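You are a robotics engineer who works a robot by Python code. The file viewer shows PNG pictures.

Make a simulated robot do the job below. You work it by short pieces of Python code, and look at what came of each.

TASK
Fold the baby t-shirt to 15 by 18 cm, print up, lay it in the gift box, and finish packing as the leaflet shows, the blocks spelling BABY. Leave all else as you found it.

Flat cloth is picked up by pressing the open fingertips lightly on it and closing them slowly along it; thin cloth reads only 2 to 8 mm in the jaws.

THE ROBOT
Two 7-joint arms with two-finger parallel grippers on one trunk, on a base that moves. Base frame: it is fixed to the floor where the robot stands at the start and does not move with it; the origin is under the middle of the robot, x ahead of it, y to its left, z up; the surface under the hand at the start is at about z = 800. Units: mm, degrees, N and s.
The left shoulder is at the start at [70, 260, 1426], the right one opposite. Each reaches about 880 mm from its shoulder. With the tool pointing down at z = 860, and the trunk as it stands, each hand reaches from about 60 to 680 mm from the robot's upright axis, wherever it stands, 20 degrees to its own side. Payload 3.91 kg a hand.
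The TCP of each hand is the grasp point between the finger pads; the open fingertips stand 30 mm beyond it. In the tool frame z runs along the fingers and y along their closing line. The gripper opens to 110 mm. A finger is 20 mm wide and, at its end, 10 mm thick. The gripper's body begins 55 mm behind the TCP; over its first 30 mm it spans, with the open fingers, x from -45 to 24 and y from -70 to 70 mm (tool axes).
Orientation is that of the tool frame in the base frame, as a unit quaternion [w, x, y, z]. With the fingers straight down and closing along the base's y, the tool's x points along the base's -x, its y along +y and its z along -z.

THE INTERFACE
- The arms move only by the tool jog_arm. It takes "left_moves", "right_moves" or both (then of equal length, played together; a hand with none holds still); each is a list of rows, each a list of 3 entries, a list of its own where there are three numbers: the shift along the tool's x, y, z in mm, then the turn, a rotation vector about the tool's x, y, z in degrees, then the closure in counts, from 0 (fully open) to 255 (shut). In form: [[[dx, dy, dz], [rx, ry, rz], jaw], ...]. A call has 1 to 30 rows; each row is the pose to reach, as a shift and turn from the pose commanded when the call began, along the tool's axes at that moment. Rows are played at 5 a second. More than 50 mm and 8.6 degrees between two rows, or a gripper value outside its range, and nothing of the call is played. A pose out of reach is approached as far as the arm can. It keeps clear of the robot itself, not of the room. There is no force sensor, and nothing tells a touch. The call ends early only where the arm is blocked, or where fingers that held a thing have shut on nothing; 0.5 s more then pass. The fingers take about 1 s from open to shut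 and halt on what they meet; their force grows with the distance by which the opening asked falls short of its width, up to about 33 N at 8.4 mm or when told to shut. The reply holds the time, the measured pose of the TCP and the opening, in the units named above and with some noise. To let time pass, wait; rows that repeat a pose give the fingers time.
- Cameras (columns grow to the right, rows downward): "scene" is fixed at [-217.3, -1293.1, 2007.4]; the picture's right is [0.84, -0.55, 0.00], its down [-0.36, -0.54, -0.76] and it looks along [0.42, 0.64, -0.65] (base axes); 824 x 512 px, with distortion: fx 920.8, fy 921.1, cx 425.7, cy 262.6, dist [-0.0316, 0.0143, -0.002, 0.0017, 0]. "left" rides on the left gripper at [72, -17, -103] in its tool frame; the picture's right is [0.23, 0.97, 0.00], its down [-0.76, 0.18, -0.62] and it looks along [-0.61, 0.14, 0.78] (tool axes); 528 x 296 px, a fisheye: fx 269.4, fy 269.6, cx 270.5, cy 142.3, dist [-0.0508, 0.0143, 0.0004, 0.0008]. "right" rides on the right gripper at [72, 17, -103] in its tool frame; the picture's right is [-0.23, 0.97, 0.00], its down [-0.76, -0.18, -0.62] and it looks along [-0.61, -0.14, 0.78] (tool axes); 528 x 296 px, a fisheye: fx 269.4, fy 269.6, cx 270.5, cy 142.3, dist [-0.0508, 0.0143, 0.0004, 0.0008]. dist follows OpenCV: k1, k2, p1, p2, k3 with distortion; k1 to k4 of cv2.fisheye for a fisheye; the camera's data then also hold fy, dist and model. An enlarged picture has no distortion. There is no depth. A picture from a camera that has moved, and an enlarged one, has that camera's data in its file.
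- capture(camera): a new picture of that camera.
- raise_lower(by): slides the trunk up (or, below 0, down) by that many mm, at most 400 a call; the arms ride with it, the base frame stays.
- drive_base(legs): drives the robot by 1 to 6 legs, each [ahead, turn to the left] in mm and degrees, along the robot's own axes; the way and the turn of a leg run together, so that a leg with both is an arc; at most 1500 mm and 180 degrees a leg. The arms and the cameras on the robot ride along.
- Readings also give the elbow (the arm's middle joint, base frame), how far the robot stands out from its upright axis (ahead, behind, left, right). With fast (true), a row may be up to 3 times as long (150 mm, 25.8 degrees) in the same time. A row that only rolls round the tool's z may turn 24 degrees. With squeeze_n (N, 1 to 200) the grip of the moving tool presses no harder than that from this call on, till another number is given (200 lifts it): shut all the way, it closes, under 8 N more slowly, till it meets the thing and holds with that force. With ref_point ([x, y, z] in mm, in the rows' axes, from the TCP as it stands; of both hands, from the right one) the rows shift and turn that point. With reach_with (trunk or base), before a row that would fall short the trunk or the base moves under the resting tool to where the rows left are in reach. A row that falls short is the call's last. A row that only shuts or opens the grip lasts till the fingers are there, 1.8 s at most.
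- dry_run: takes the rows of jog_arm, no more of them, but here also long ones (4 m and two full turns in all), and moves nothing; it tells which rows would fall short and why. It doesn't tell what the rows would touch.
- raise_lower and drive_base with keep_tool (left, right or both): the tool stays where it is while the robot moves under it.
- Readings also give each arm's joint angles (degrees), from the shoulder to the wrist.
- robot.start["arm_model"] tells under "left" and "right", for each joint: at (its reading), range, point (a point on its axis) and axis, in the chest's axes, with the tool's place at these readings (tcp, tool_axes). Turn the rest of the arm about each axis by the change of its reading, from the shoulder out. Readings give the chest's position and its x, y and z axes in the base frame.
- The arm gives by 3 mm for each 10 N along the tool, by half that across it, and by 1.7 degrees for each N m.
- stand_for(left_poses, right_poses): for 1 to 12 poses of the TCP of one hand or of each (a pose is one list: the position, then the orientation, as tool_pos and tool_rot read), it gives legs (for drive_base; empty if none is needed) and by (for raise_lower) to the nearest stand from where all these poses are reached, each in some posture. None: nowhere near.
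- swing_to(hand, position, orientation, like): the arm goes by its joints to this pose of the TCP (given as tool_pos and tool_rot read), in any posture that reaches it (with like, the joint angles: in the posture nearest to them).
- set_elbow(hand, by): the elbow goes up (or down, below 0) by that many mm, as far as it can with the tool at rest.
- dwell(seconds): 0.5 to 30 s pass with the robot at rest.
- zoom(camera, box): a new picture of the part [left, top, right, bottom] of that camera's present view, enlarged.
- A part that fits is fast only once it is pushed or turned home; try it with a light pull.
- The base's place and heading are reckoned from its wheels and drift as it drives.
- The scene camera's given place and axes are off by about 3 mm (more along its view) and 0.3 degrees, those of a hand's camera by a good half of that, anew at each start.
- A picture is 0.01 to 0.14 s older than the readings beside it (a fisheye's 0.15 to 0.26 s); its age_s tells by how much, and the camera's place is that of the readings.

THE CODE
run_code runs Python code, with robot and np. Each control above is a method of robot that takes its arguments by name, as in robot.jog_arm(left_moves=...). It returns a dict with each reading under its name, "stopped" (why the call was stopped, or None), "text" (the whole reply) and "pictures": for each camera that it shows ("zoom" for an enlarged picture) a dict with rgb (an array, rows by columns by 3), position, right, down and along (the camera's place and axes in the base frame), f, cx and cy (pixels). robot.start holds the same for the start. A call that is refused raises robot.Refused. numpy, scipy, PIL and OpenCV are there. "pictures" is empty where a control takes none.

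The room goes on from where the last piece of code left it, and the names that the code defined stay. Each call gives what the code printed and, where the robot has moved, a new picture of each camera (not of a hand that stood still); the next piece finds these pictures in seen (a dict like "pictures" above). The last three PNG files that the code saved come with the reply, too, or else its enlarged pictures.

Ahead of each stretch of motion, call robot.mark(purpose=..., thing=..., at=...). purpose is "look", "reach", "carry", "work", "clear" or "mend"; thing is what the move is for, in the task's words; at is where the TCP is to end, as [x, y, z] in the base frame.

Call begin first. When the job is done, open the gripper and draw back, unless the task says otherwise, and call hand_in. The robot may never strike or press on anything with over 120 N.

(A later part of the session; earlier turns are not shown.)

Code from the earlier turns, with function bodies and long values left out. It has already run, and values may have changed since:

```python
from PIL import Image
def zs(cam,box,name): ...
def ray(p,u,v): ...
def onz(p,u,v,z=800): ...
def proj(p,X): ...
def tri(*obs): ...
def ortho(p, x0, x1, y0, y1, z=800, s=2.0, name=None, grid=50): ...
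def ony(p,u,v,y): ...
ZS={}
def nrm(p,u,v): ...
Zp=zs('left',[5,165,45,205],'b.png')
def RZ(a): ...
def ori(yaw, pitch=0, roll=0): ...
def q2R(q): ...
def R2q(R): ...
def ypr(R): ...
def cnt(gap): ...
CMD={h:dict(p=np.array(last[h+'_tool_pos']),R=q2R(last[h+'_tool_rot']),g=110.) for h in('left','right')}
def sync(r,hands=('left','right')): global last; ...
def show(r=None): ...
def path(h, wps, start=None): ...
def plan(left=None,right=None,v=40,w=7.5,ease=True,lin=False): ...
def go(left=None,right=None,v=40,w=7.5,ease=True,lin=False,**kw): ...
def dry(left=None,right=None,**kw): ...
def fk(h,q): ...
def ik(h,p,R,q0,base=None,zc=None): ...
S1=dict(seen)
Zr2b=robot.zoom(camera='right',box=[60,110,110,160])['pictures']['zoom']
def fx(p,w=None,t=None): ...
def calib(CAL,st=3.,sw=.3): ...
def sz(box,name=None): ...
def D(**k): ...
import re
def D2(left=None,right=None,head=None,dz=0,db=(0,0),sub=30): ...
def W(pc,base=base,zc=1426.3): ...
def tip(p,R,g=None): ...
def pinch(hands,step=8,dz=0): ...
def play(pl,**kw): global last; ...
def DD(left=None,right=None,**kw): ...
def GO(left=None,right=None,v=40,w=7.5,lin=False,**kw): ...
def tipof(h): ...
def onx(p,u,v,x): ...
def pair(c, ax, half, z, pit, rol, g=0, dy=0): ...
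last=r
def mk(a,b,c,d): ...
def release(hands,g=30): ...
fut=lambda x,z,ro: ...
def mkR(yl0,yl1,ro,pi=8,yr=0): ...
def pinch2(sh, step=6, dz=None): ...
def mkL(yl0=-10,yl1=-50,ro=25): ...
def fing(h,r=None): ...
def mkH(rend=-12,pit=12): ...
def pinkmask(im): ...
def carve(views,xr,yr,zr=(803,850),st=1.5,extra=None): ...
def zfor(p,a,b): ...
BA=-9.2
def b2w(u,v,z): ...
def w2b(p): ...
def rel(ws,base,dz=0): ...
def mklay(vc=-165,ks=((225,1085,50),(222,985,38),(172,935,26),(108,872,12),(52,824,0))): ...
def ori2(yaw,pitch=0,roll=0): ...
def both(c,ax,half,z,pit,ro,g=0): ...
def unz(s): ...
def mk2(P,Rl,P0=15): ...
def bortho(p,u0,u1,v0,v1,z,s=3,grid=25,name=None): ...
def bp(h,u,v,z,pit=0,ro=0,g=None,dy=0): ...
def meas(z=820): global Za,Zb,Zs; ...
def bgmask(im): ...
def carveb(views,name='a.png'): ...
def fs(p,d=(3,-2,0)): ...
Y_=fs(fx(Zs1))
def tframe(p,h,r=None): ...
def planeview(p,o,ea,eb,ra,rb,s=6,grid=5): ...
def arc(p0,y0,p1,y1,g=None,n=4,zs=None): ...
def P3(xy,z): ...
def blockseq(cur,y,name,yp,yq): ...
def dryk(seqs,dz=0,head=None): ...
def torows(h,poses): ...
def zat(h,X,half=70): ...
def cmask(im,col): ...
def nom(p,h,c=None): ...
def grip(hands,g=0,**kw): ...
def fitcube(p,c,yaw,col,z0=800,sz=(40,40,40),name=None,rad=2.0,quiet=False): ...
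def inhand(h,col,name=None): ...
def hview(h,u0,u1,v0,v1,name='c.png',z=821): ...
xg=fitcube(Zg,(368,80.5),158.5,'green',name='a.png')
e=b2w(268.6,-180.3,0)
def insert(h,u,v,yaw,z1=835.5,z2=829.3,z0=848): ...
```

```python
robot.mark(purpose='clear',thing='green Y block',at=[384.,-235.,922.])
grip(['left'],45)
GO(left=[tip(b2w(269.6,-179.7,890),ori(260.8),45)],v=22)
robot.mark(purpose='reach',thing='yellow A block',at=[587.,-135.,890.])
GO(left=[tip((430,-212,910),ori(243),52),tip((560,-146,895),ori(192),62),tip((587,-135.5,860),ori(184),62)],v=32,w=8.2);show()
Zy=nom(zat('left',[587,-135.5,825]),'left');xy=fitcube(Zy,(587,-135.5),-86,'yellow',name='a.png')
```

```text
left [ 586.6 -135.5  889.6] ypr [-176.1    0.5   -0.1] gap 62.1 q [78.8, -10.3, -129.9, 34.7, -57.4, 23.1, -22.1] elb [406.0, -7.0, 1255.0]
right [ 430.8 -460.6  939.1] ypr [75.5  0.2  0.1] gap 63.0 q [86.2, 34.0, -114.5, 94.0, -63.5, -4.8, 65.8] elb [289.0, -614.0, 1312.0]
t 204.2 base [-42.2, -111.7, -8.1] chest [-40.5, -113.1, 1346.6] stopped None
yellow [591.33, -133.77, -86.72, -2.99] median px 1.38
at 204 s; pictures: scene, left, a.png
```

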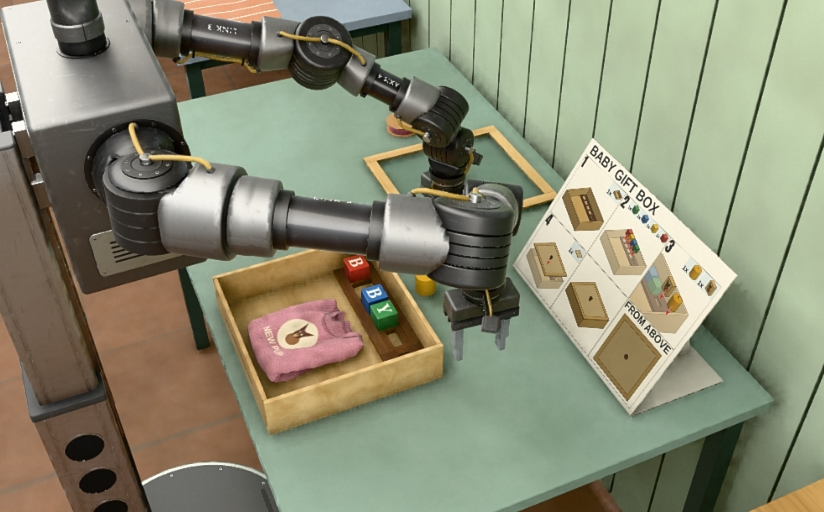

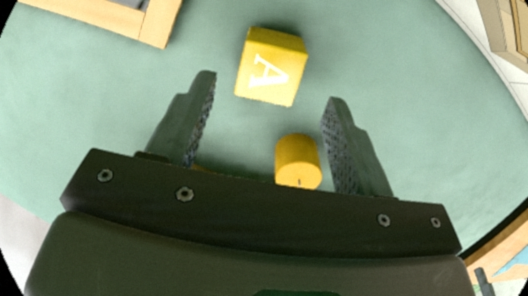

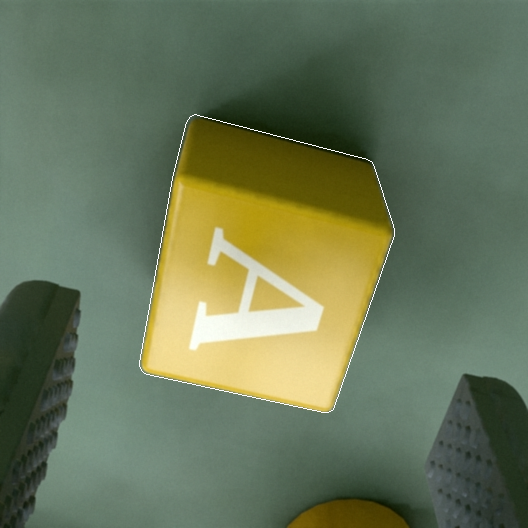

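```python
xy[0]-=1.2
robot.mark(purpose='reach',thing='yellow A block',at=[590.,-134.,851.])
GO(left=[tip(P3(xy,845),ori(183.4),58),tip(P3(xy,821),ori(183.4),56)],v=14)
grip(['left'],0,squeeze_n=20);show()
e=b2w(269.5,-83.8,0)
robot.mark(purpose='carry',thing='yellow A block to its pocket',at=[float(e[0]),float(e[1]),905.])
GO(left=[tip(P3(xy,868),ori(185),0),tip((555,-135,914),ori(203),0),tip((460,-138,920),ori(240),0),tip(P3(e,910),ori(259),0),tip(P3(e,880),ori(260.8),0)],v=32,w=8.2);show()
dL=inhand('left','yellow','a.png')
H=hview('left',230,320,-140,-10)
```

```text
left [ 589.9 -133.8  850.7] ypr [-176.9    0.2   -0. ] gap 39.1 q [71.7, -15.9, -143.1, 20.2, -50.5, 34.2, -21.3] elb [378.0, -33.0, 1210.0]
right [ 430.8 -460.6  939. ] ypr [75.5  0.2  0.1] gap 63.0 q [86.2, 34.0, -114.5, 94.0, -63.5, -4.8, 65.7] elb [289.0, -614.0, 1312.0]
t 206.6 base [-42.2, -111.7, -8.1] chest [-40.4, -113.0, 1346.6] stopped None
left [ 398.8 -140.3  909.8] ypr [-99.5  -0.2  -0. ] gap 39.1 q [79.6, 3.0, -111.8, 93.2, -68.4, -11.6, 88.8] elb [432.0, 72.0, 1266.0]
right [ 430.8 -460.7  939. ] ypr [75.5  0.2  0.1] gap 63.0 q [86.2, 34.0, -114.5, 94.0, -63.5, -4.7, 65.8] elb [289.0, -614.0, 1312.0]
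t 209.7 base [-42.2, -111.7, -8.1] chest [-40.4, -113.2, 1346.2] stopped None
left in hand offset (tool x,y) [0.72, 3.27] yaw 0.47 px 22.8
at 210 s; pictures: scene, left, a.png, b.png, c.png
```

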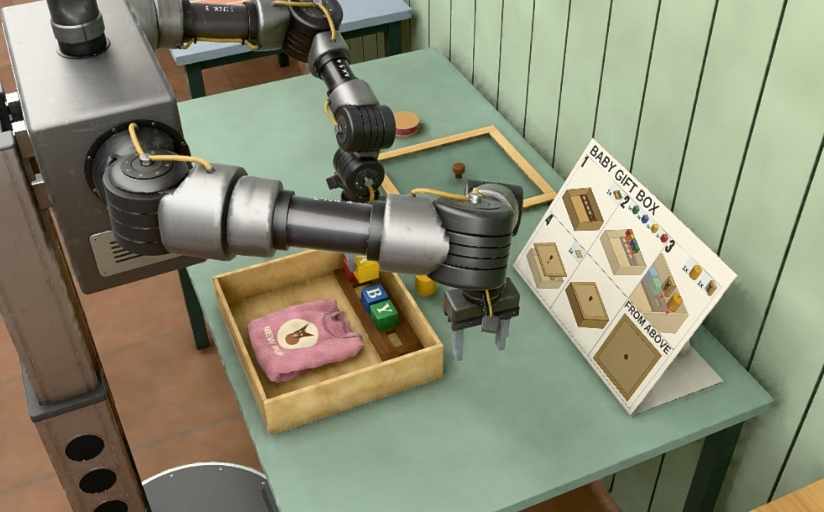

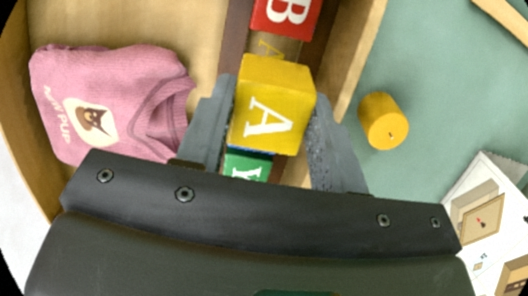

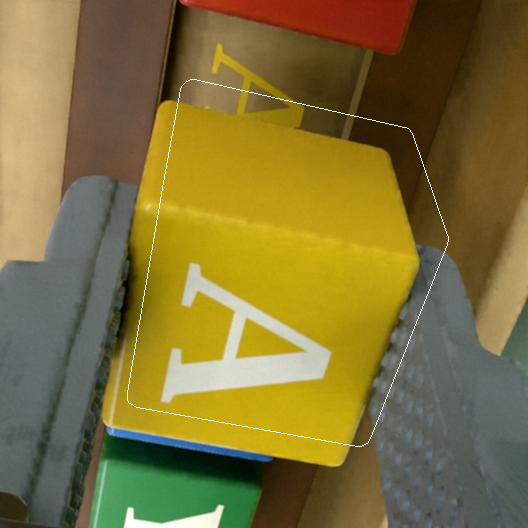

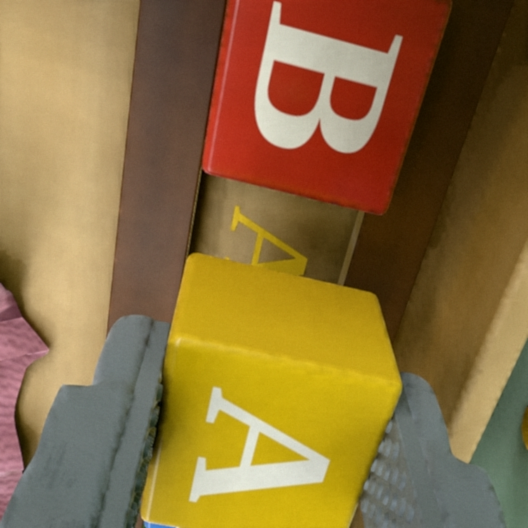

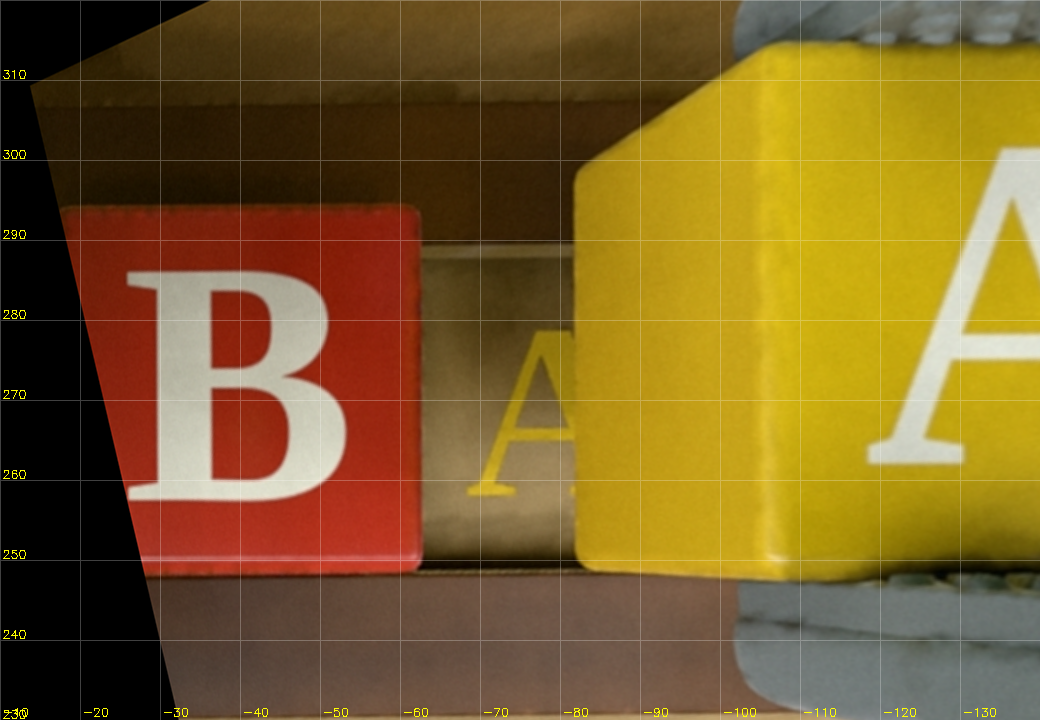

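```python
robot.mark(purpose='carry',thing='yellow A block into its pocket',at=[399.,-136.,860.])
GO(left=[tip(b2w(268.5,-80.6,871),ori(260.8),0)],v=8)
insert('left',268.5,-80.6,260.8)
H=hview('left',230,320,-140,-10)
```

```text
[399.0, -136.1, 865.4] [ 399.2 -136.5  865.5]
[399.2, -135.9, 859.8] [ 399.2 -136.5  859.3]
at 213 s; pictures: scene, left, b.png, c.png
```

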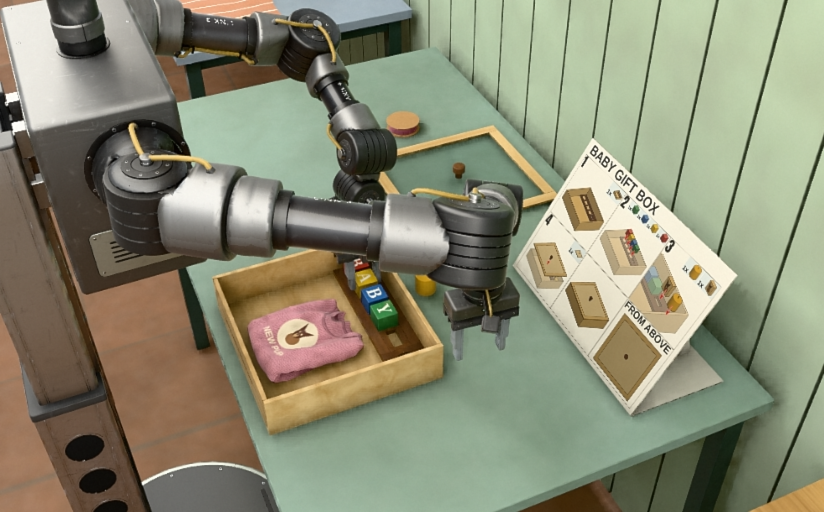

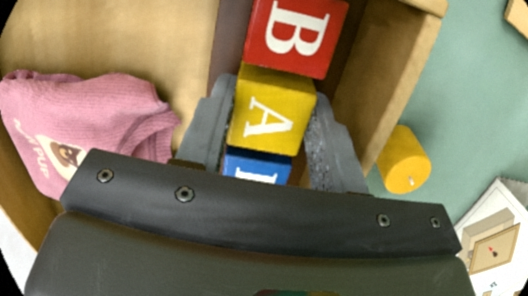

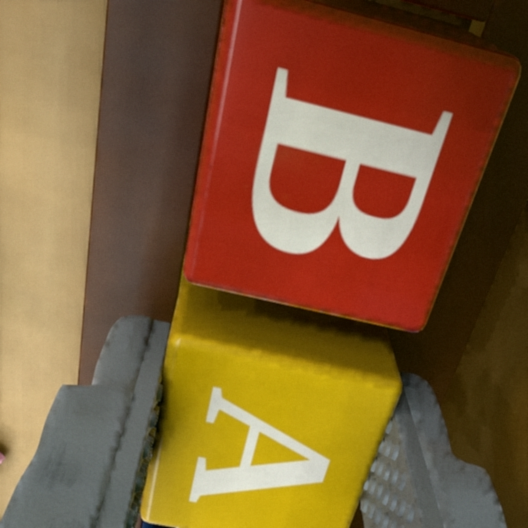

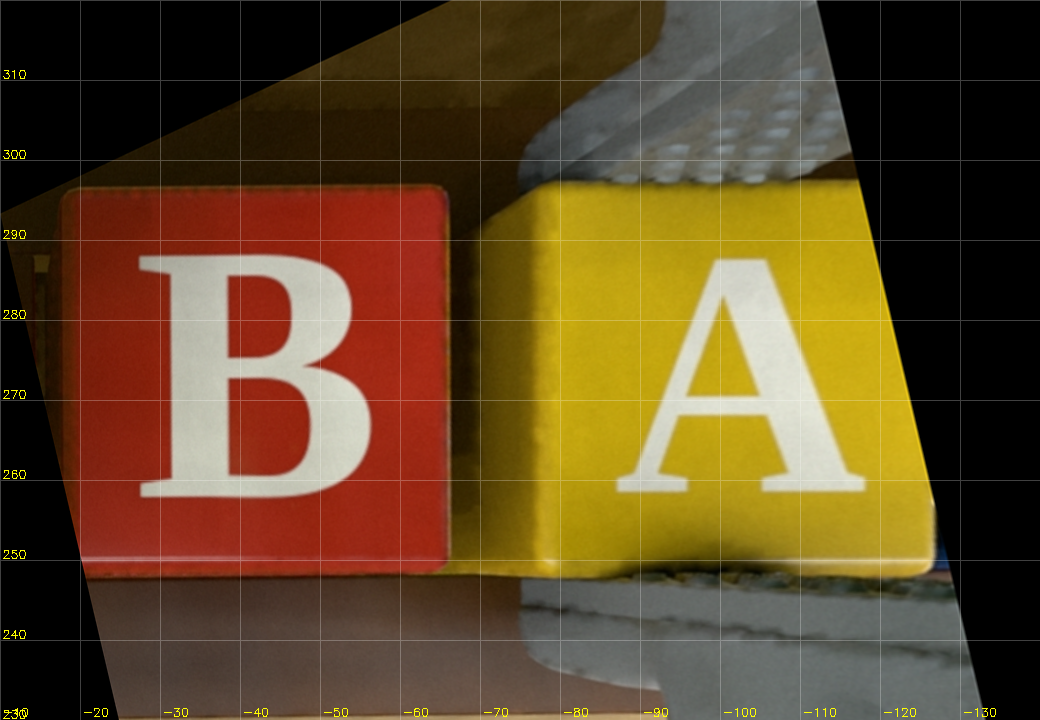

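```python
print('candle top',zfor(Y_,(345,392),(345,464)))
robot.mark(purpose='clear',thing='yellow A block',at=[399.,-136.,922.])
grip(['left'],45)
GO(left=[tip(b2w(268.5,-80.6,892),ori(260.8),45)],v=22)
robot.mark(purpose='reach',thing='candle',at=[503.,-191.,900.])
GO(left=[tip((430,-40,922),ori(262,4),50),tip((485,80,935),ori(268,8),56),tip((500,110,935),ori(270,10),56)],right=[tip((470,-360,912),ori(78),62),tip((500,-215,900),ori(80.8),62),tip((503,-191,870),ori(80.8),62)],v=32);show()
Zc=nom(zat('right',[503,-191,825]),'right');Image.fromarray(Zc['rgb']).save('a.png')
ortho(Zc,465,545,-230,-150,z=842,s=8,grid=10,name='b.png')
Image.fromarray(np.hstack([Zp['rgb'],Zr2b['rgb']])).save('c.png')
```

```text
candle top [ 504.9 -188.   840.2]
left [500.4 114.8 965.2] ypr [-90.2   9.9  -0.3] gap 56.1 q [86.5, 45.7, -110.3, 100.1, -59.3, -1.3, 61.1] elb [383.0, 342.0, 1319.0]
right [ 502.7 -190.6  900.1] ypr [80.8  0.1 -0.2] gap 63.0 q [79.3, -8.3, -115.2, 56.9, -64.2, 3.4, 69.2] elb [361.0, -351.0, 1266.0]
t 217.4 base [-42.2, -111.7, -8.1] chest [-40.6, -112.9, 1347.1] stopped None
at 217 s; pictures: scene, right, left, a.png, b.png, c.png
```

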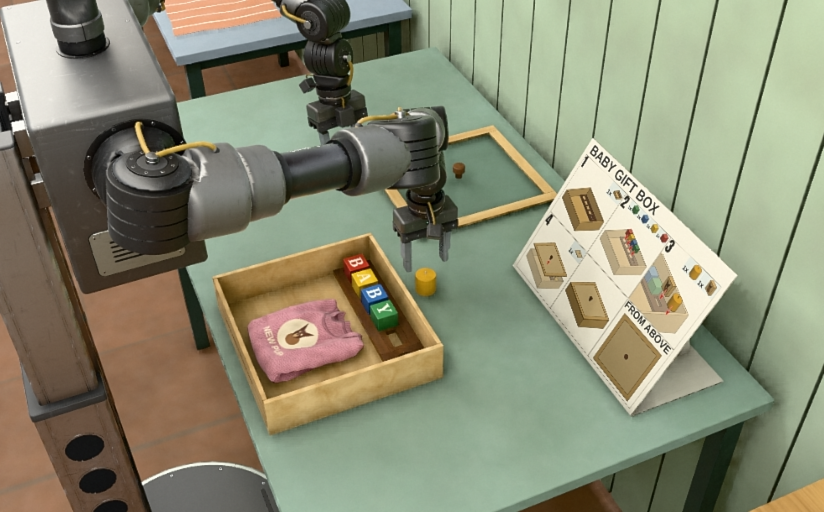

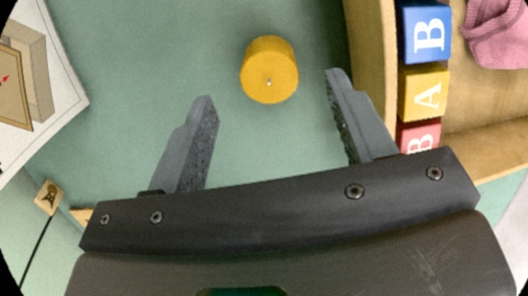

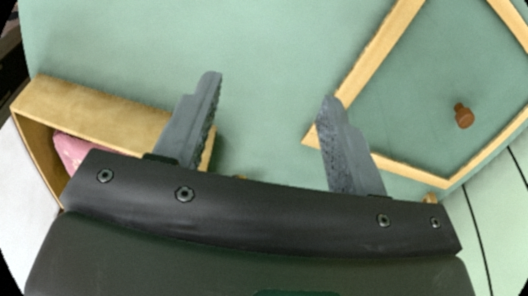

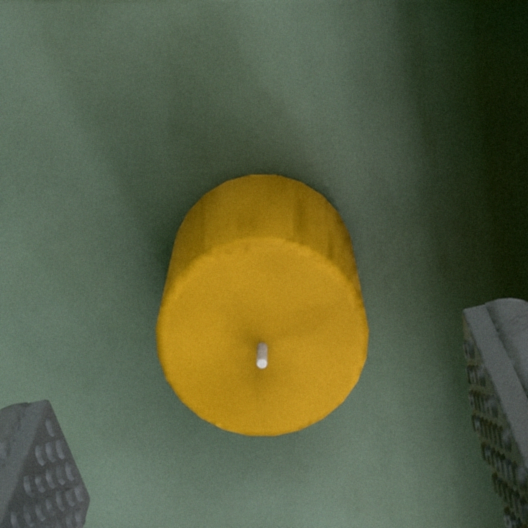

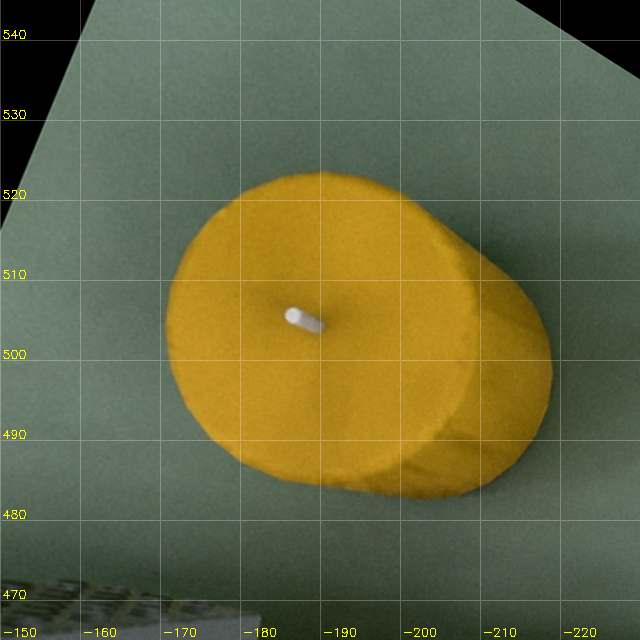

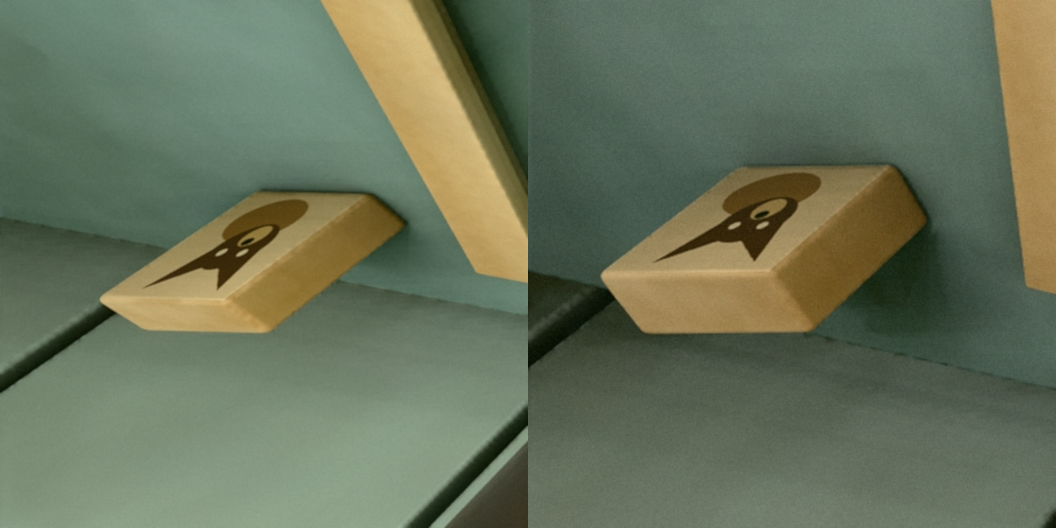

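```python
Zt3=nom(robot.zoom(camera='right',box=[24,174,72,222])['pictures']['zoom'],'right');Image.fromarray(Zt3['rgb']).save('a.png')
xc=(504.4,-189.1)
robot.mark(purpose='reach',thing='candle',at=[504.,-189.,850.])
GO(right=[tip(P3(xc,848),ori(80.8),58),tip(P3(xc,820),ori(80.8),56)],v=14)
grip(['right'],0,squeeze_n=15);show()
e=b2w(269.5,-290,0)
robot.mark(purpose='carry',thing='candle to its round hole',at=[float(e[0]),float(e[1]),885.])
GO(right=[tip(P3(xc,870),ori(80.8),0),tip((480,-215,916),ori(80.8),0),tip((400,-305,920),ori(80.8),0),tip(b2w(269.5,-288,905),ori(80.8),0),tip(P3(e,858),ori(80.8),0)],v=30);show()
H=hview('right',230,320,-340,-220)
```

```text
left [500.7 115.3 964.8] ypr [-90.2   9.9  -0.3] gap 56.1 q [86.4, 45.7, -110.3, 100.0, -59.2, -1.3, 61.0] elb [383.0, 342.0, 1319.0]
right [ 503.9 -188.   849.4] ypr [80.8  0.  -0.2] gap 38.4 q [73.3, -12.0, -119.0, 45.4, -60.4, 4.9, 64.0] elb [347.0, -326.0, 1228.0]
t 220.7 base [-42.2, -111.7, -8.1] chest [-40.4, -112.5, 1347.1] stopped None
left [500.6 115.1 964.9] ypr [-90.2   9.9  -0.1] gap 56.1 q [86.5, 45.7, -110.3, 100.1, -59.3, -1.3, 61.1] elb [383.0, 342.0, 1319.0]
right [ 366.9 -344.1  886.7] ypr [80.8  0.  -0.2] gap 38.4 q [77.2, 22.8, -113.5, 102.9, -64.4, -17.8, 79.5] elb [318.0, -550.0, 1255.0]
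t 223.7 base [-42.2, -111.7, -8.1] chest [-40.5, -112.7, 1346.9] stopped None
at 224 s; pictures: scene, right, a.png, b.png, c.png
```

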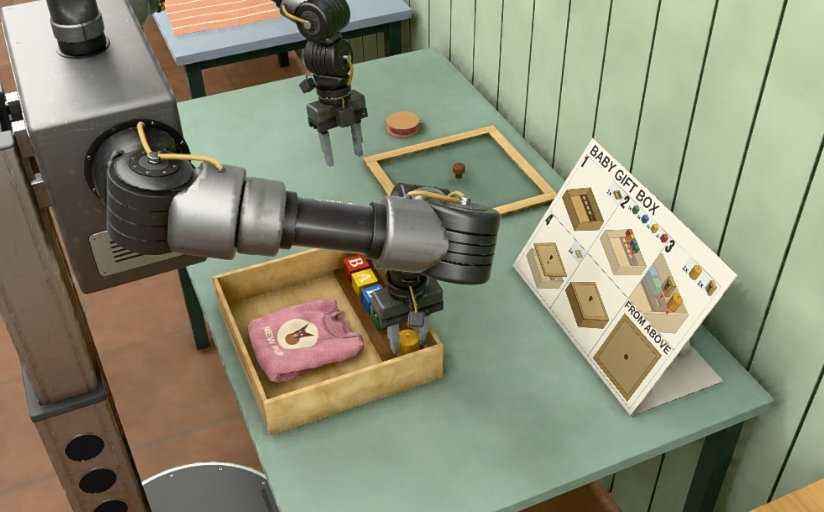

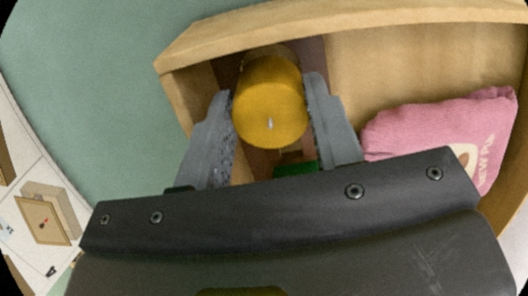

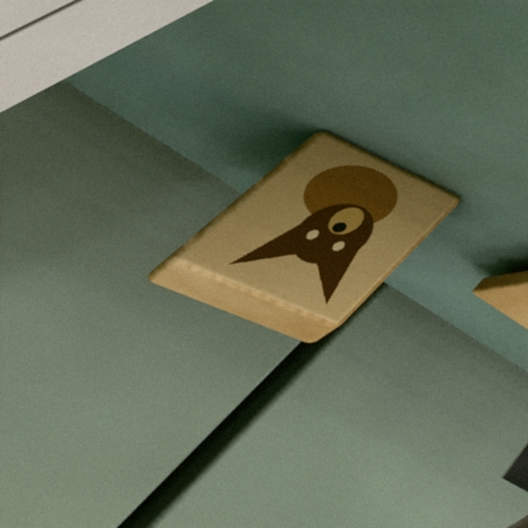

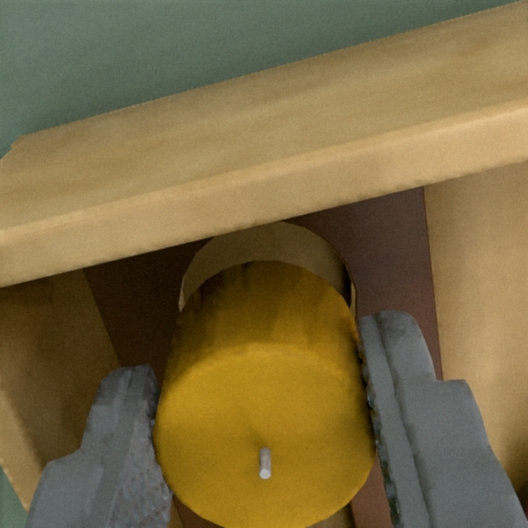

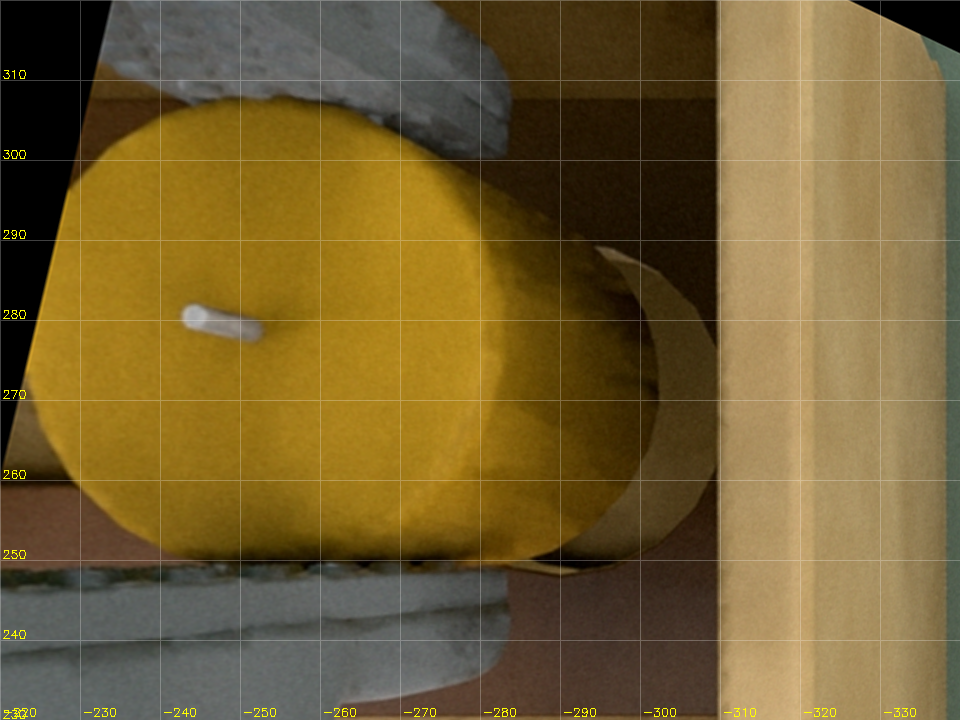

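```python
robot.mark(purpose='carry',thing='candle into its round hole',at=[365.,-344.,859.])
insert('right',268.5,-291.3,80.8,z1=834.5,z2=828.8,z0=847)
H=hview('right',230,320,-340,-220)
```

```text
[365.5, -344.2, 863.5] [ 365.5 -344.5  864.5]
[365.9, -344.1, 858.3] [ 365.5 -344.5  858.8]
at 226 s; pictures: scene, right, b.png, c.png
```

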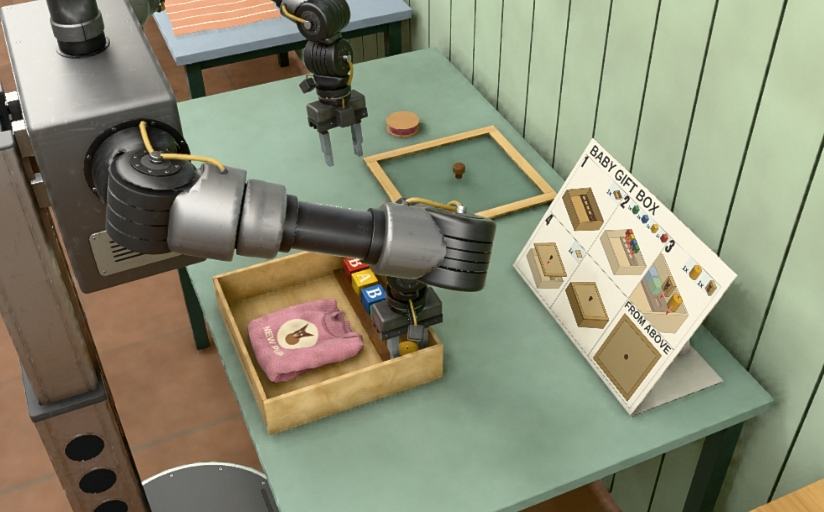

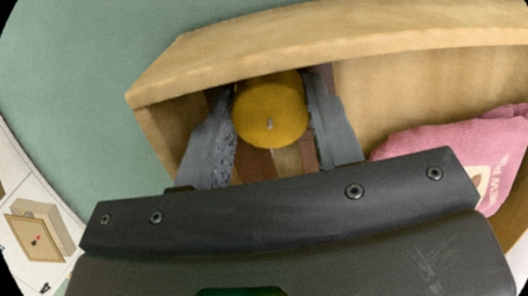

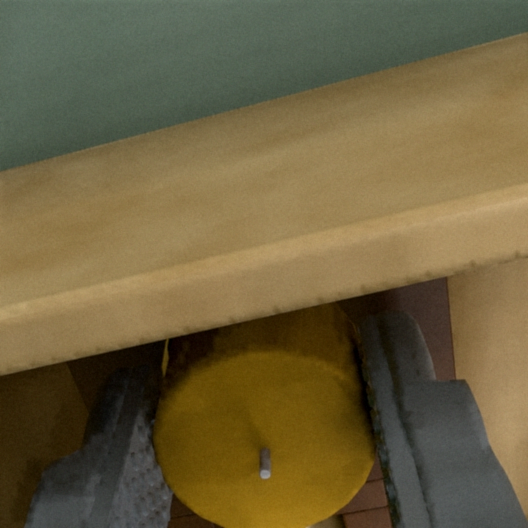

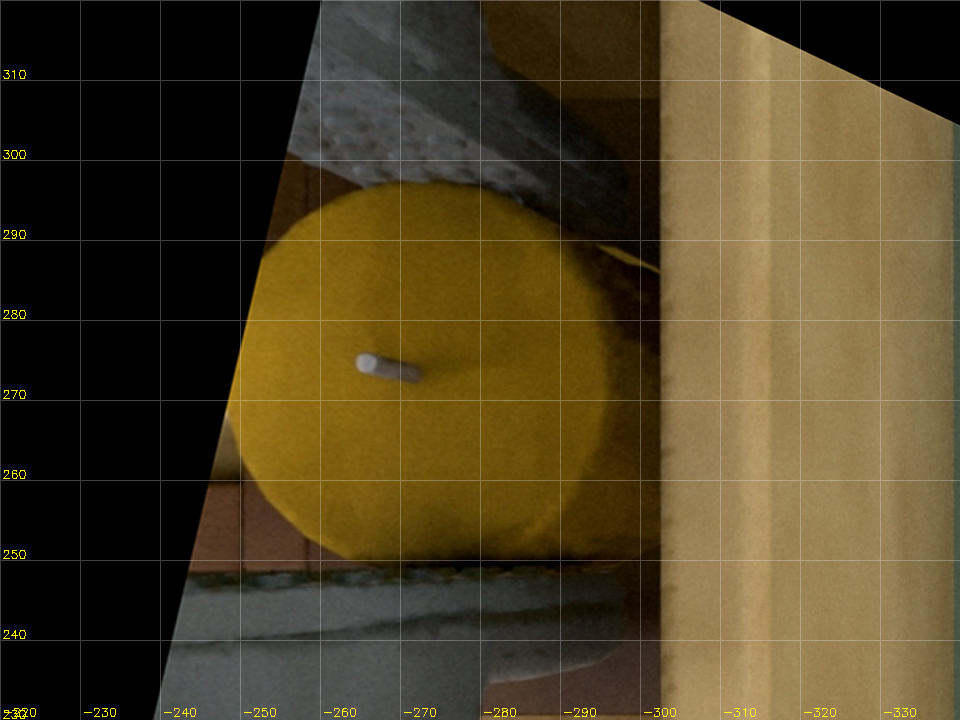

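```python
Zp_=fs(Zp,(3,-2,0));Zr2b_=fs(Zr2b,(4,-1,0))
eA=tri((Zp_,144,289),(Zr2b_,125,262),(Zt3,231,264));eB=tri((Zp_,219,290),(Zr2b_,227,261),(Zt3,328,304));print(eA,eB)
print('bottom',[onz(Zr2b_,*uv,800.7) for uv in((213,167),(364,165),(400,220))],[onz(Zt3,*uv,800.7) for uv in((318,129),(462,199))])
print('top',tri((Zp_,101,299),(Zr2b_,73,273),(Zt3,172,258)),tri((Zp_,226,299),(Zr2b_,246,271),(Zt3,343,326)),tri((Zp_,268,332),(Zr2b_,281,332),(Zt3,313,344)),tri((Zp_,147,330),(Zr2b_,113,332),(Zt3,148,278)))
print('table far edge',onz(Zt3,70,82),onz(Zt3,235,192),onz(Zt3,388,285),onz(Zt3,527,372))
S=fs(fx(S1['scene']))
bl=onz(S,514,266);br=onz(S,631,415);print('leaflet bottom',bl,br)
n=(br-bl)/np.linalg.norm(br-bl)
for uv,b in(((593,138),bl),((737,275),br)):
    o,d=ray(S,*uv);print('leaflet top',o+d*((b-o)@n)/(d@n))
Lz=fs(fx(ZS['lid']))
print('lid',[onz(Lz,*uv,811) for uv in((57,194),(533,74),(259,482))],'knob',zfor(fs(Lz,(0,0,-9)),(408,220),(407,262)))
```

```text
(array([ 888.5, -167.3,  840.6]), [1.4, 0.6, 1.3]) (array([ 884.1, -144.2,  840.6]), [1.3, 0.5, 1.2])
bottom [array([ 889.6, -175.6,  800.7]), array([ 882.3, -138.2,  800.7]), array([ 898.6, -134.4,  800.7])] [array([ 885.9, -178.8,  800.7]), array([ 878.3, -139.5,  800.7])]
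top (array([ 891.2, -176.9,  844. ]), [1.5, 0.7, 1.2]) (array([ 882.8, -137.7,  844.2]), [1.0, 0.2, 1.2]) (array([ 899.9, -135.2,  844.8]), [1.1, 0.5, 1.4]) (array([ 907.4, -174. ,  844.5]), [1.5, 0.8, 1.5])
table far edge [ 932.1 -218.9  800. ] [ 943.3 -169.1  800. ] [ 950.4 -116.   800. ] [959.9 -56.2 800. ]
leaflet bottom [ 691.4 -226.1  800. ] [ 622.5 -641.3  800. ]
leaflet top [ 838.1 -250.5 1063.4]
leaflet top [ 770.9 -665.9 1061.4]
lid [array([623.2, 256.7, 811. ]), array([956.1, 204.3, 811. ]), array([573.5, -54.6, 811. ])] knob [766.6  77.  831.2]
at 226 s; pictures: none, as the robot has not moved
```

```python
def bearing(p,uvs):
    o=p['position'];ds=[ray(p,*uv)[1] for uv in uvs];a=np.mean([np.arctan2(d[1],d[0]) for d in ds]);return o[:2],np.array([np.cos(a),np.sin(a)])
Ls=[bearing(Zt3,[(296,352),(135,520)]),bearing(Zp_,[(5,383),(100,316)]),bearing(Zr2b_,[(5,352),(70,296)])]
def isect(a,b):
    t=np.linalg.solve(np.array([a[1],-b[1]]).T,b[0]-a[0]);return a[0]+t[0]*a[1]
print(isect(Ls[0],Ls[1]),isect(Ls[0],Ls[2]),isect(Ls[1],Ls[2]))
p=nom(robot.capture(camera='left')['pictures']['left'],'left',dict(p=np.zeros(3),R=np.eye(3)))
Image.fromarray(planeview(p,[24,0,0],np.array([0,1,0]),np.array([0,0,1]),(-85,85),(-110,-30),s=6)).save('a.png')
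Zh=sz([295,60,375,170],'b.png')
```

```text
[ 869.2 -145.1] [ 867.2 -145.7] [ 2397.2 -1868.2]
at 226 s; pictures: a.png, b.png
```

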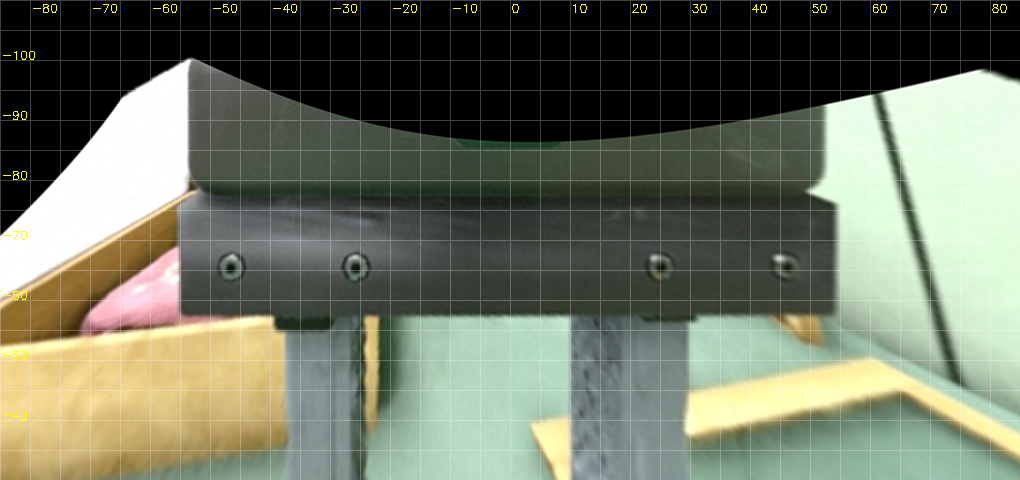

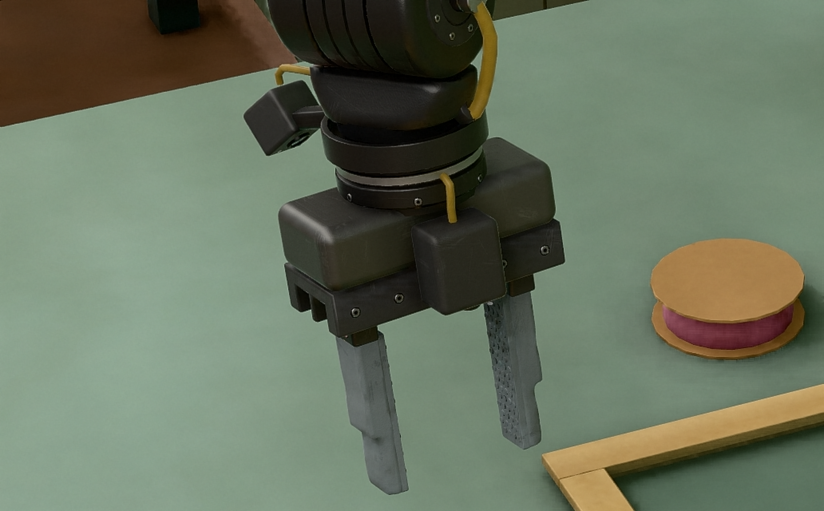

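```python
TC=np.array([894.,-156.5,0]);TY=11.
wn=RZ(-9)@[1,0,0];wd=np.array([943,-169,0])@wn
def clear(p,R,gap=40):
    pts=[[x,y,z] for x in(-24,24) for y in(-60,60) for z in(-55,-110)]+[[-45,y,z] for y in(-18,18) for z in(-55,-100)]+[[x,y*(gap/2+t),z] for x in(-10,10) for y in(-1,1) for t,z in((10,30),(14.5,2))]+[[72+a,-17+b,-103+c] for a in(-20,20) for b in(-20,20) for c in(-20,20)]
    P=np.array(pts)@R.T+p;wr=p-190*R[:,2]
    A=np.array([691,-226,800.]);B_=np.array([838,-250,1063.]);d=(B_-A)/np.linalg.norm(B_-A);L=np.linalg.norm(B_-A)
    ds=lambda X:np.linalg.norm(X-A-np.clip((X-A)@d,0,L)[...,None]*d,axis=-1)
    return 'wall',round(min(wd-(P@wn).max(),wd-wr@wn-62),1),'leaflet',round(min(ds(P).min(),ds(wr)-62),1),'wrist',wr.round()
for ro in(8,12,16):
    for pit in(10,18):
        p,R,g=tip(TC+[0,0,825],ori2(TY-90,pit,ro));print(ro,pit,clear(p,R))
RT=ori2(TY-90,15,13)
seq=[tip((650,30,935),ori2(-84,12,8)),tip(TC+[-25,12,895],RT),tip(TC+[0,0,825],RT),tip(TC+[-15,5,900],RT),tip((650,-100,935),ori2(-90,15,5)),tip(b2w(269,-228,915),ori2(BA-90,15,0)),tip(b2w(269,-228,834),ori2(BA-90,15,0))]
for hd,dz in((-45,-60),(-45,-120),(-55,0),(-55,-60),(-62,0)): dryk({'left':seq},dz,hd)
```

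```text
8 10 ('wall', np.float64(3.0), 'leaflet', np.float64(65.1), 'wrist', array([ 857., -125., 1040.]))
8 18 ('wall', np.float64(7.2), 'leaflet', np.float64(93.1), 'wrist', array([ 852.,  -95., 1032.]))
12 10 ('wall', np.float64(9.3), 'leaflet', np.float64(59.5), 'wrist', array([ 842., -128., 1037.]))
12 18 ('wall', np.float64(13.6), 'leaflet', np.float64(88.1), 'wrist', array([ 838.,  -98., 1030.]))
16 10 ('wall', np.float64(15.9), 'leaflet', np.float64(54.9), 'wrist', array([ 828., -130., 1033.]))
16 18 ('wall', np.float64(20.2), 'leaflet', np.float64(83.8), 'wrist', array([ 824., -101., 1026.]))
-60 -45 left hand would fall short: row 3 (row 3: joint 3 at its end (1 is at the shoulder); short by 24.0 mm and 0.0 degrees; another posture of the arm reaches the last pose; )
-120 -45 every row is in reach
0 -55 left hand would fall short: row 3 (row 3: joint 3 at its end (1 is at the shoulder); short by 20.0 mm and 0.0 degrees; another posture of the arm reaches the last pose; )
-60 -55 every row is in reach
0 -62 left hand would fall short: row 3 (row 3: the arm is stretched; short by 4.0 mm and 0.0 degrees; another posture of the arm reaches the last pose; )
at 226 s; pictures: scene
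```

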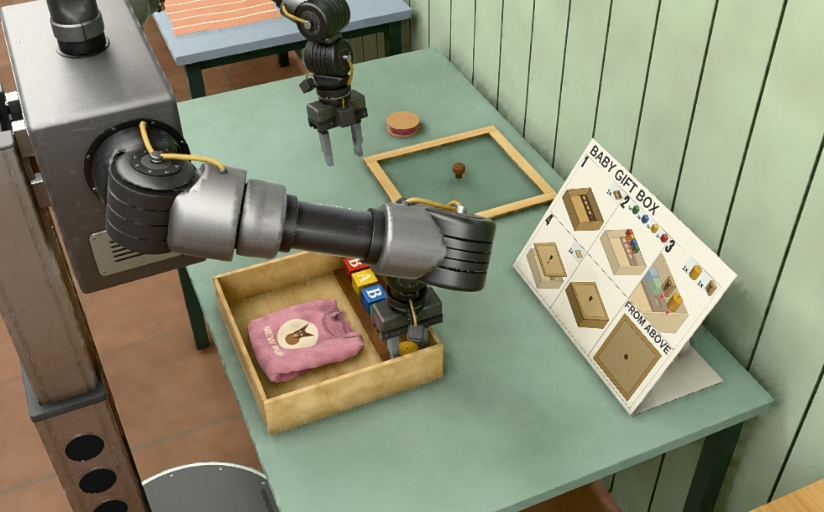

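```python
KN=np.array([766.,76.,0]);BC=b2w(157.5,-167.5,0)
def lidseq(y0,dy):
    return [tip((600,-50,935),ori(y0)),tip(KN+[0,0,880],ori(y0)),tip(KN+[0,0,822],ori(y0)),tip(KN+[-10,0,900],ori(y0)),tip((600,40,945),ori(y0+dy*.4)),tip((430,-60,945),ori(y0+dy*.9)),tip(BC+[0,0,935],ori(y0+dy)),tip(BC+[0,0,897],ori(y0+dy))]
RT=ori2(TY-90,16,15)
seq=[tip((650,30,935),ori2(-84,12,8)),tip(TC+[-25,12,895],RT),tip(TC+[0,0,825],RT),tip(TC+[-15,5,900],RT),tip((650,-100,935),ori2(-90,15,5)),tip(b2w(269,-228,915),ori2(BA-90,16,0)),tip(b2w(269,-228,834),ori2(BA-90,16,0)),tip(b2w(269,-228,915),ori2(BA-90,16,0))]
def dryb(seqs,base,dz):
    a={h+'_moves':torows(h,[(p,R,60 if g is None else g) for p,R,g in rel(s,base,dz)]) for h,s in seqs.items()}
    try: r=robot.dry_run(**a)
    except robot.Refused as e: print('refused',e); return
    t=re.sub(r'row (\d+)(, \d+)*, (\d+)',r'rows \1..\3',r['text']).replace('with reach_with the robot looks for a place from which the rows are in reach','');print(base,dz,t[:260])
for base,dz in(((-42,-112,-55),-50),((-10,-130,-55),0),((5,-135,-48),0),((20,-140,-42),0)):
    dryb({'left':seq},base,dz)
    for y0,dy in((-99,-90),(-189,90)): dryb({'left':lidseq(y0,dy)},base,dz)
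```

```text
(-42, -112, -55) -50 every row is in reach
(-42, -112, -55) -50 left hand would fall short: rows 6..8 (row 6: joint 4 at its end (1 is at the shoulder); short by 48.0 mm and 11.0 degrees; the last pose is in reach with the trunk moved by 50.0 mm; )
(-42, -112, -55) -50 left hand would fall short: rows 6..8 (row 6: joint 4 at its end (1 is at the shoulder); short by 48.0 mm and 11.0 degrees; the last pose is in reach with the trunk moved by 50.0 mm; )
(-10, -130, -55) 0 every row is in reach
(-10, -130, -55) 0 left hand would fall short: rows 6..8 (row 6: joint 4 at its end (1 is at the shoulder); short by 43.0 mm and 10.0 degrees; the last pose is in reach with the trunk moved by 50.0 mm; )
(-10, -130, -55) 0 left hand would fall short: rows 6..8 (row 6: joint 4 at its end (1 is at the shoulder); short by 43.0 mm and 10.0 degrees; the last pose is in reach with the trunk moved by 50.0 mm; )
(5, -135, -48) 0 every row is in reach
(5, -135, -48) 0 left hand would fall short: rows 6..8 (row 6: joint 3, 4 at its end (1 is at the shoulder); short by 42.0 mm and 10.0 degrees; another posture of the arm reaches the last pose; )
(5, -135, -48) 0 left hand would fall short: rows 6..8 (row 6: joint 3, 4 at its end (1 is at the shoulder); short by 42.0 mm and 10.0 degrees; another posture of the arm reaches the last pose; )
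(20, -140, -42) 0 every row is in reach
(20, -140, -42) 0 left hand would fall short: rows 6..8 (row 6: joint 4 at its end (1 is at the shoulder); short by 41.0 mm and 10.0 degrees; another posture of the arm reaches the last pose; )
(20, -140, -42) 0 left hand would fall short: rows 6..8 (row 6: joint 4 at its end (1 is at the shoulder); short by 41.0 mm and 10.0 degrees; another posture of the arm reaches the last pose; )
at 226 s; pictures: scene
```

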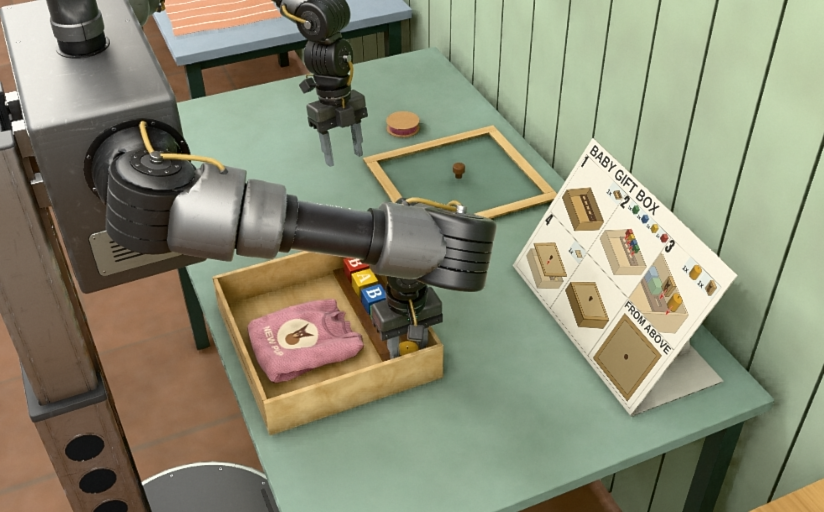

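```python
robot.mark(purpose='clear',thing='candle',at=[330.,-420.,975.])
grip(['right'],44)
GO(right=[tip(b2w(268.5,-291.3,880),ori(80.8),44),tip(b2w(266,-298,915),ori(80.8),48),tip((345,-420,945),ori(80.8,4),60)],v=25);show()
Zbox=nom(robot.zoom(camera='right',box=[200,40,440,200])['pictures']['zoom'],'right')
robot.mark(purpose='reach',thing='dog picture tile',at=[500.,115.,965.])
r=robot.drive_base(legs=[[55,-40]],keep_tool='left');sync(r);show();print([l for l in r['text'].split('\n') if 'short' in l or 'keep' in l])
```

```text
left [500.6 115.1 964.8] ypr [-90.2   9.9  -0.3] gap 56.1 q [86.6, 45.7, -110.3, 100.2, -59.4, -1.3, 61.1] elb [383.0, 342.0, 1318.0]
right [ 345.  -422.5  973.7] ypr [80.9  4.1 -0. ] gap 58.2 q [87.4, 40.4, -111.1, 118.6, -66.5, -11.5, 76.3] elb [262.0, -645.0, 1321.0]
t 228.7 base [-42.2, -111.7, -8.1] chest [-40.4, -112.7, 1345.8] stopped None
left [501.1 112.4 964.9] ypr [-90.6  10.   -0. ] gap 56.1 q [81.2, 118.5, -120.2, 128.2, -48.1, -12.3, 48.7] elb [403.0, 328.0, 1357.0]
right [  98.9 -623.5  973.6] ypr [40.5  4.2  0.2] gap 58.2 q [87.2, 40.3, -111.5, 118.2, -66.0, -11.5, 75.9] elb [-109.0, -739.0, 1322.0]
t 235.1 base [6.7, -135.2, -48.6] chest [6.3, -137.8, 1348.6] stopped None
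[]
at 235 s; pictures: scene, right, 534_zoom.png
```

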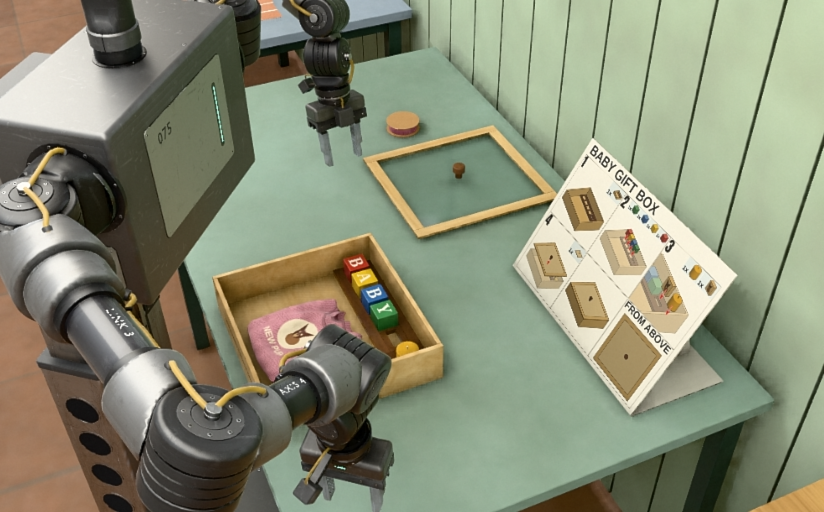

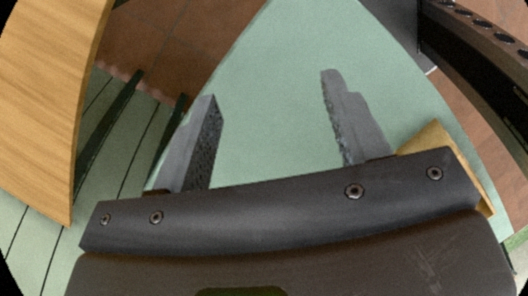

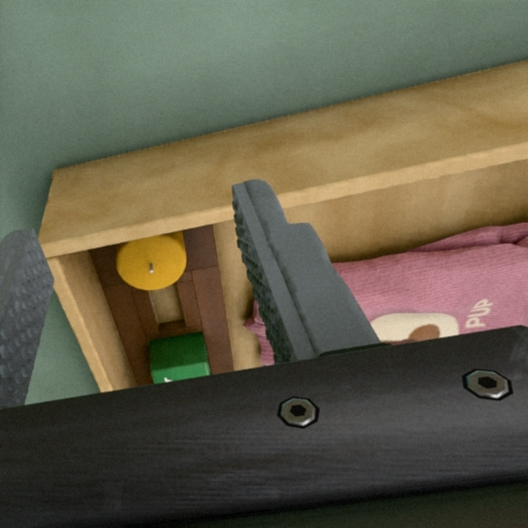

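```python
show()
r=robot.capture(camera="scene")
from PIL import Image
Image.fromarray(r['pictures']['scene']['rgb']).save('sc.png')
r=robot.capture(camera="left")
Image.fromarray(r['pictures']['left']['rgb']).save('l.png')
```

```text
left [501.1 112.4 964.9] ypr [-90.6  10.   -0. ] gap 56.1 q [81.2, 118.5, -120.2, 128.2, -48.1, -12.3, 48.7] elb [403.0, 328.0, 1357.0]
right [  98.9 -623.5  973.6] ypr [40.5  4.2  0.2] gap 58.2 q [87.2, 40.3, -111.5, 118.2, -66.0, -11.5, 75.9] elb [-109.0, -739.0, 1322.0]
t 235.1 base [6.7, -135.2, -48.6] chest [6.3, -137.8, 1348.6] stopped None
at 235 s; pictures: sc.png, l.png
```

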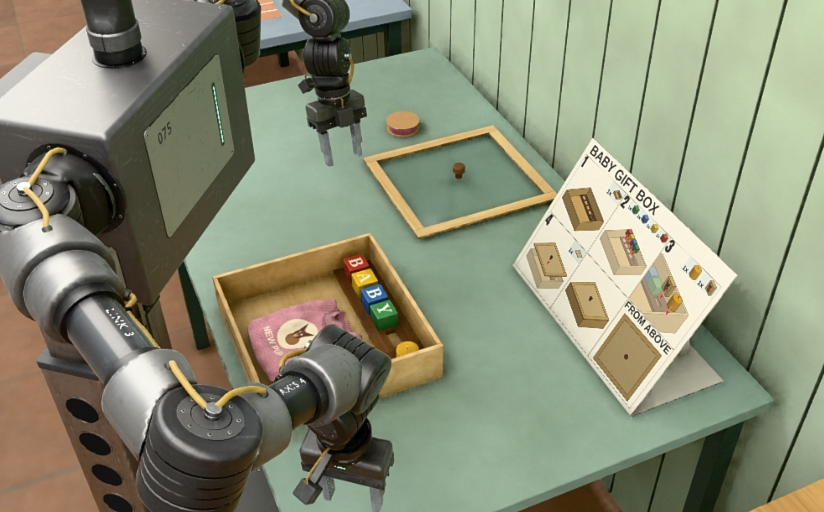

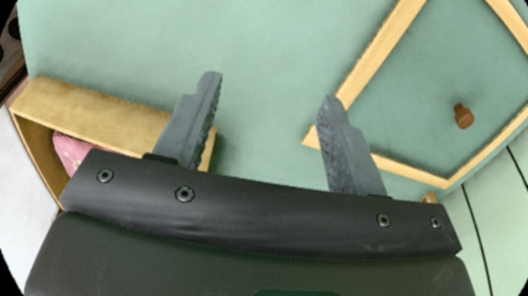

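```python
zs('scene',[625,240,735,345],'a.png')
zs('scene',[510,205,625,335],'b.png')
zs('left',[390,160,480,250],'c.png')
RT=ori2(TY-90,16,15)
print(TC,TY)
print(clear(tip(TC+[0,0,825],RT)[0],RT,42))
DD(left=[tip((650,30,935),ori2(-84,12,8),48),tip(TC+[-25,12,895],RT,44)])
```

```text
[ 894.  -156.5    0. ] 11.0
('wall', np.float64(17.5), 'leaflet', np.float64(77.7), 'wrist', array([ 829., -107., 1029.]))
at 235 s; pictures: scene, a.png, b.png, c.png
```

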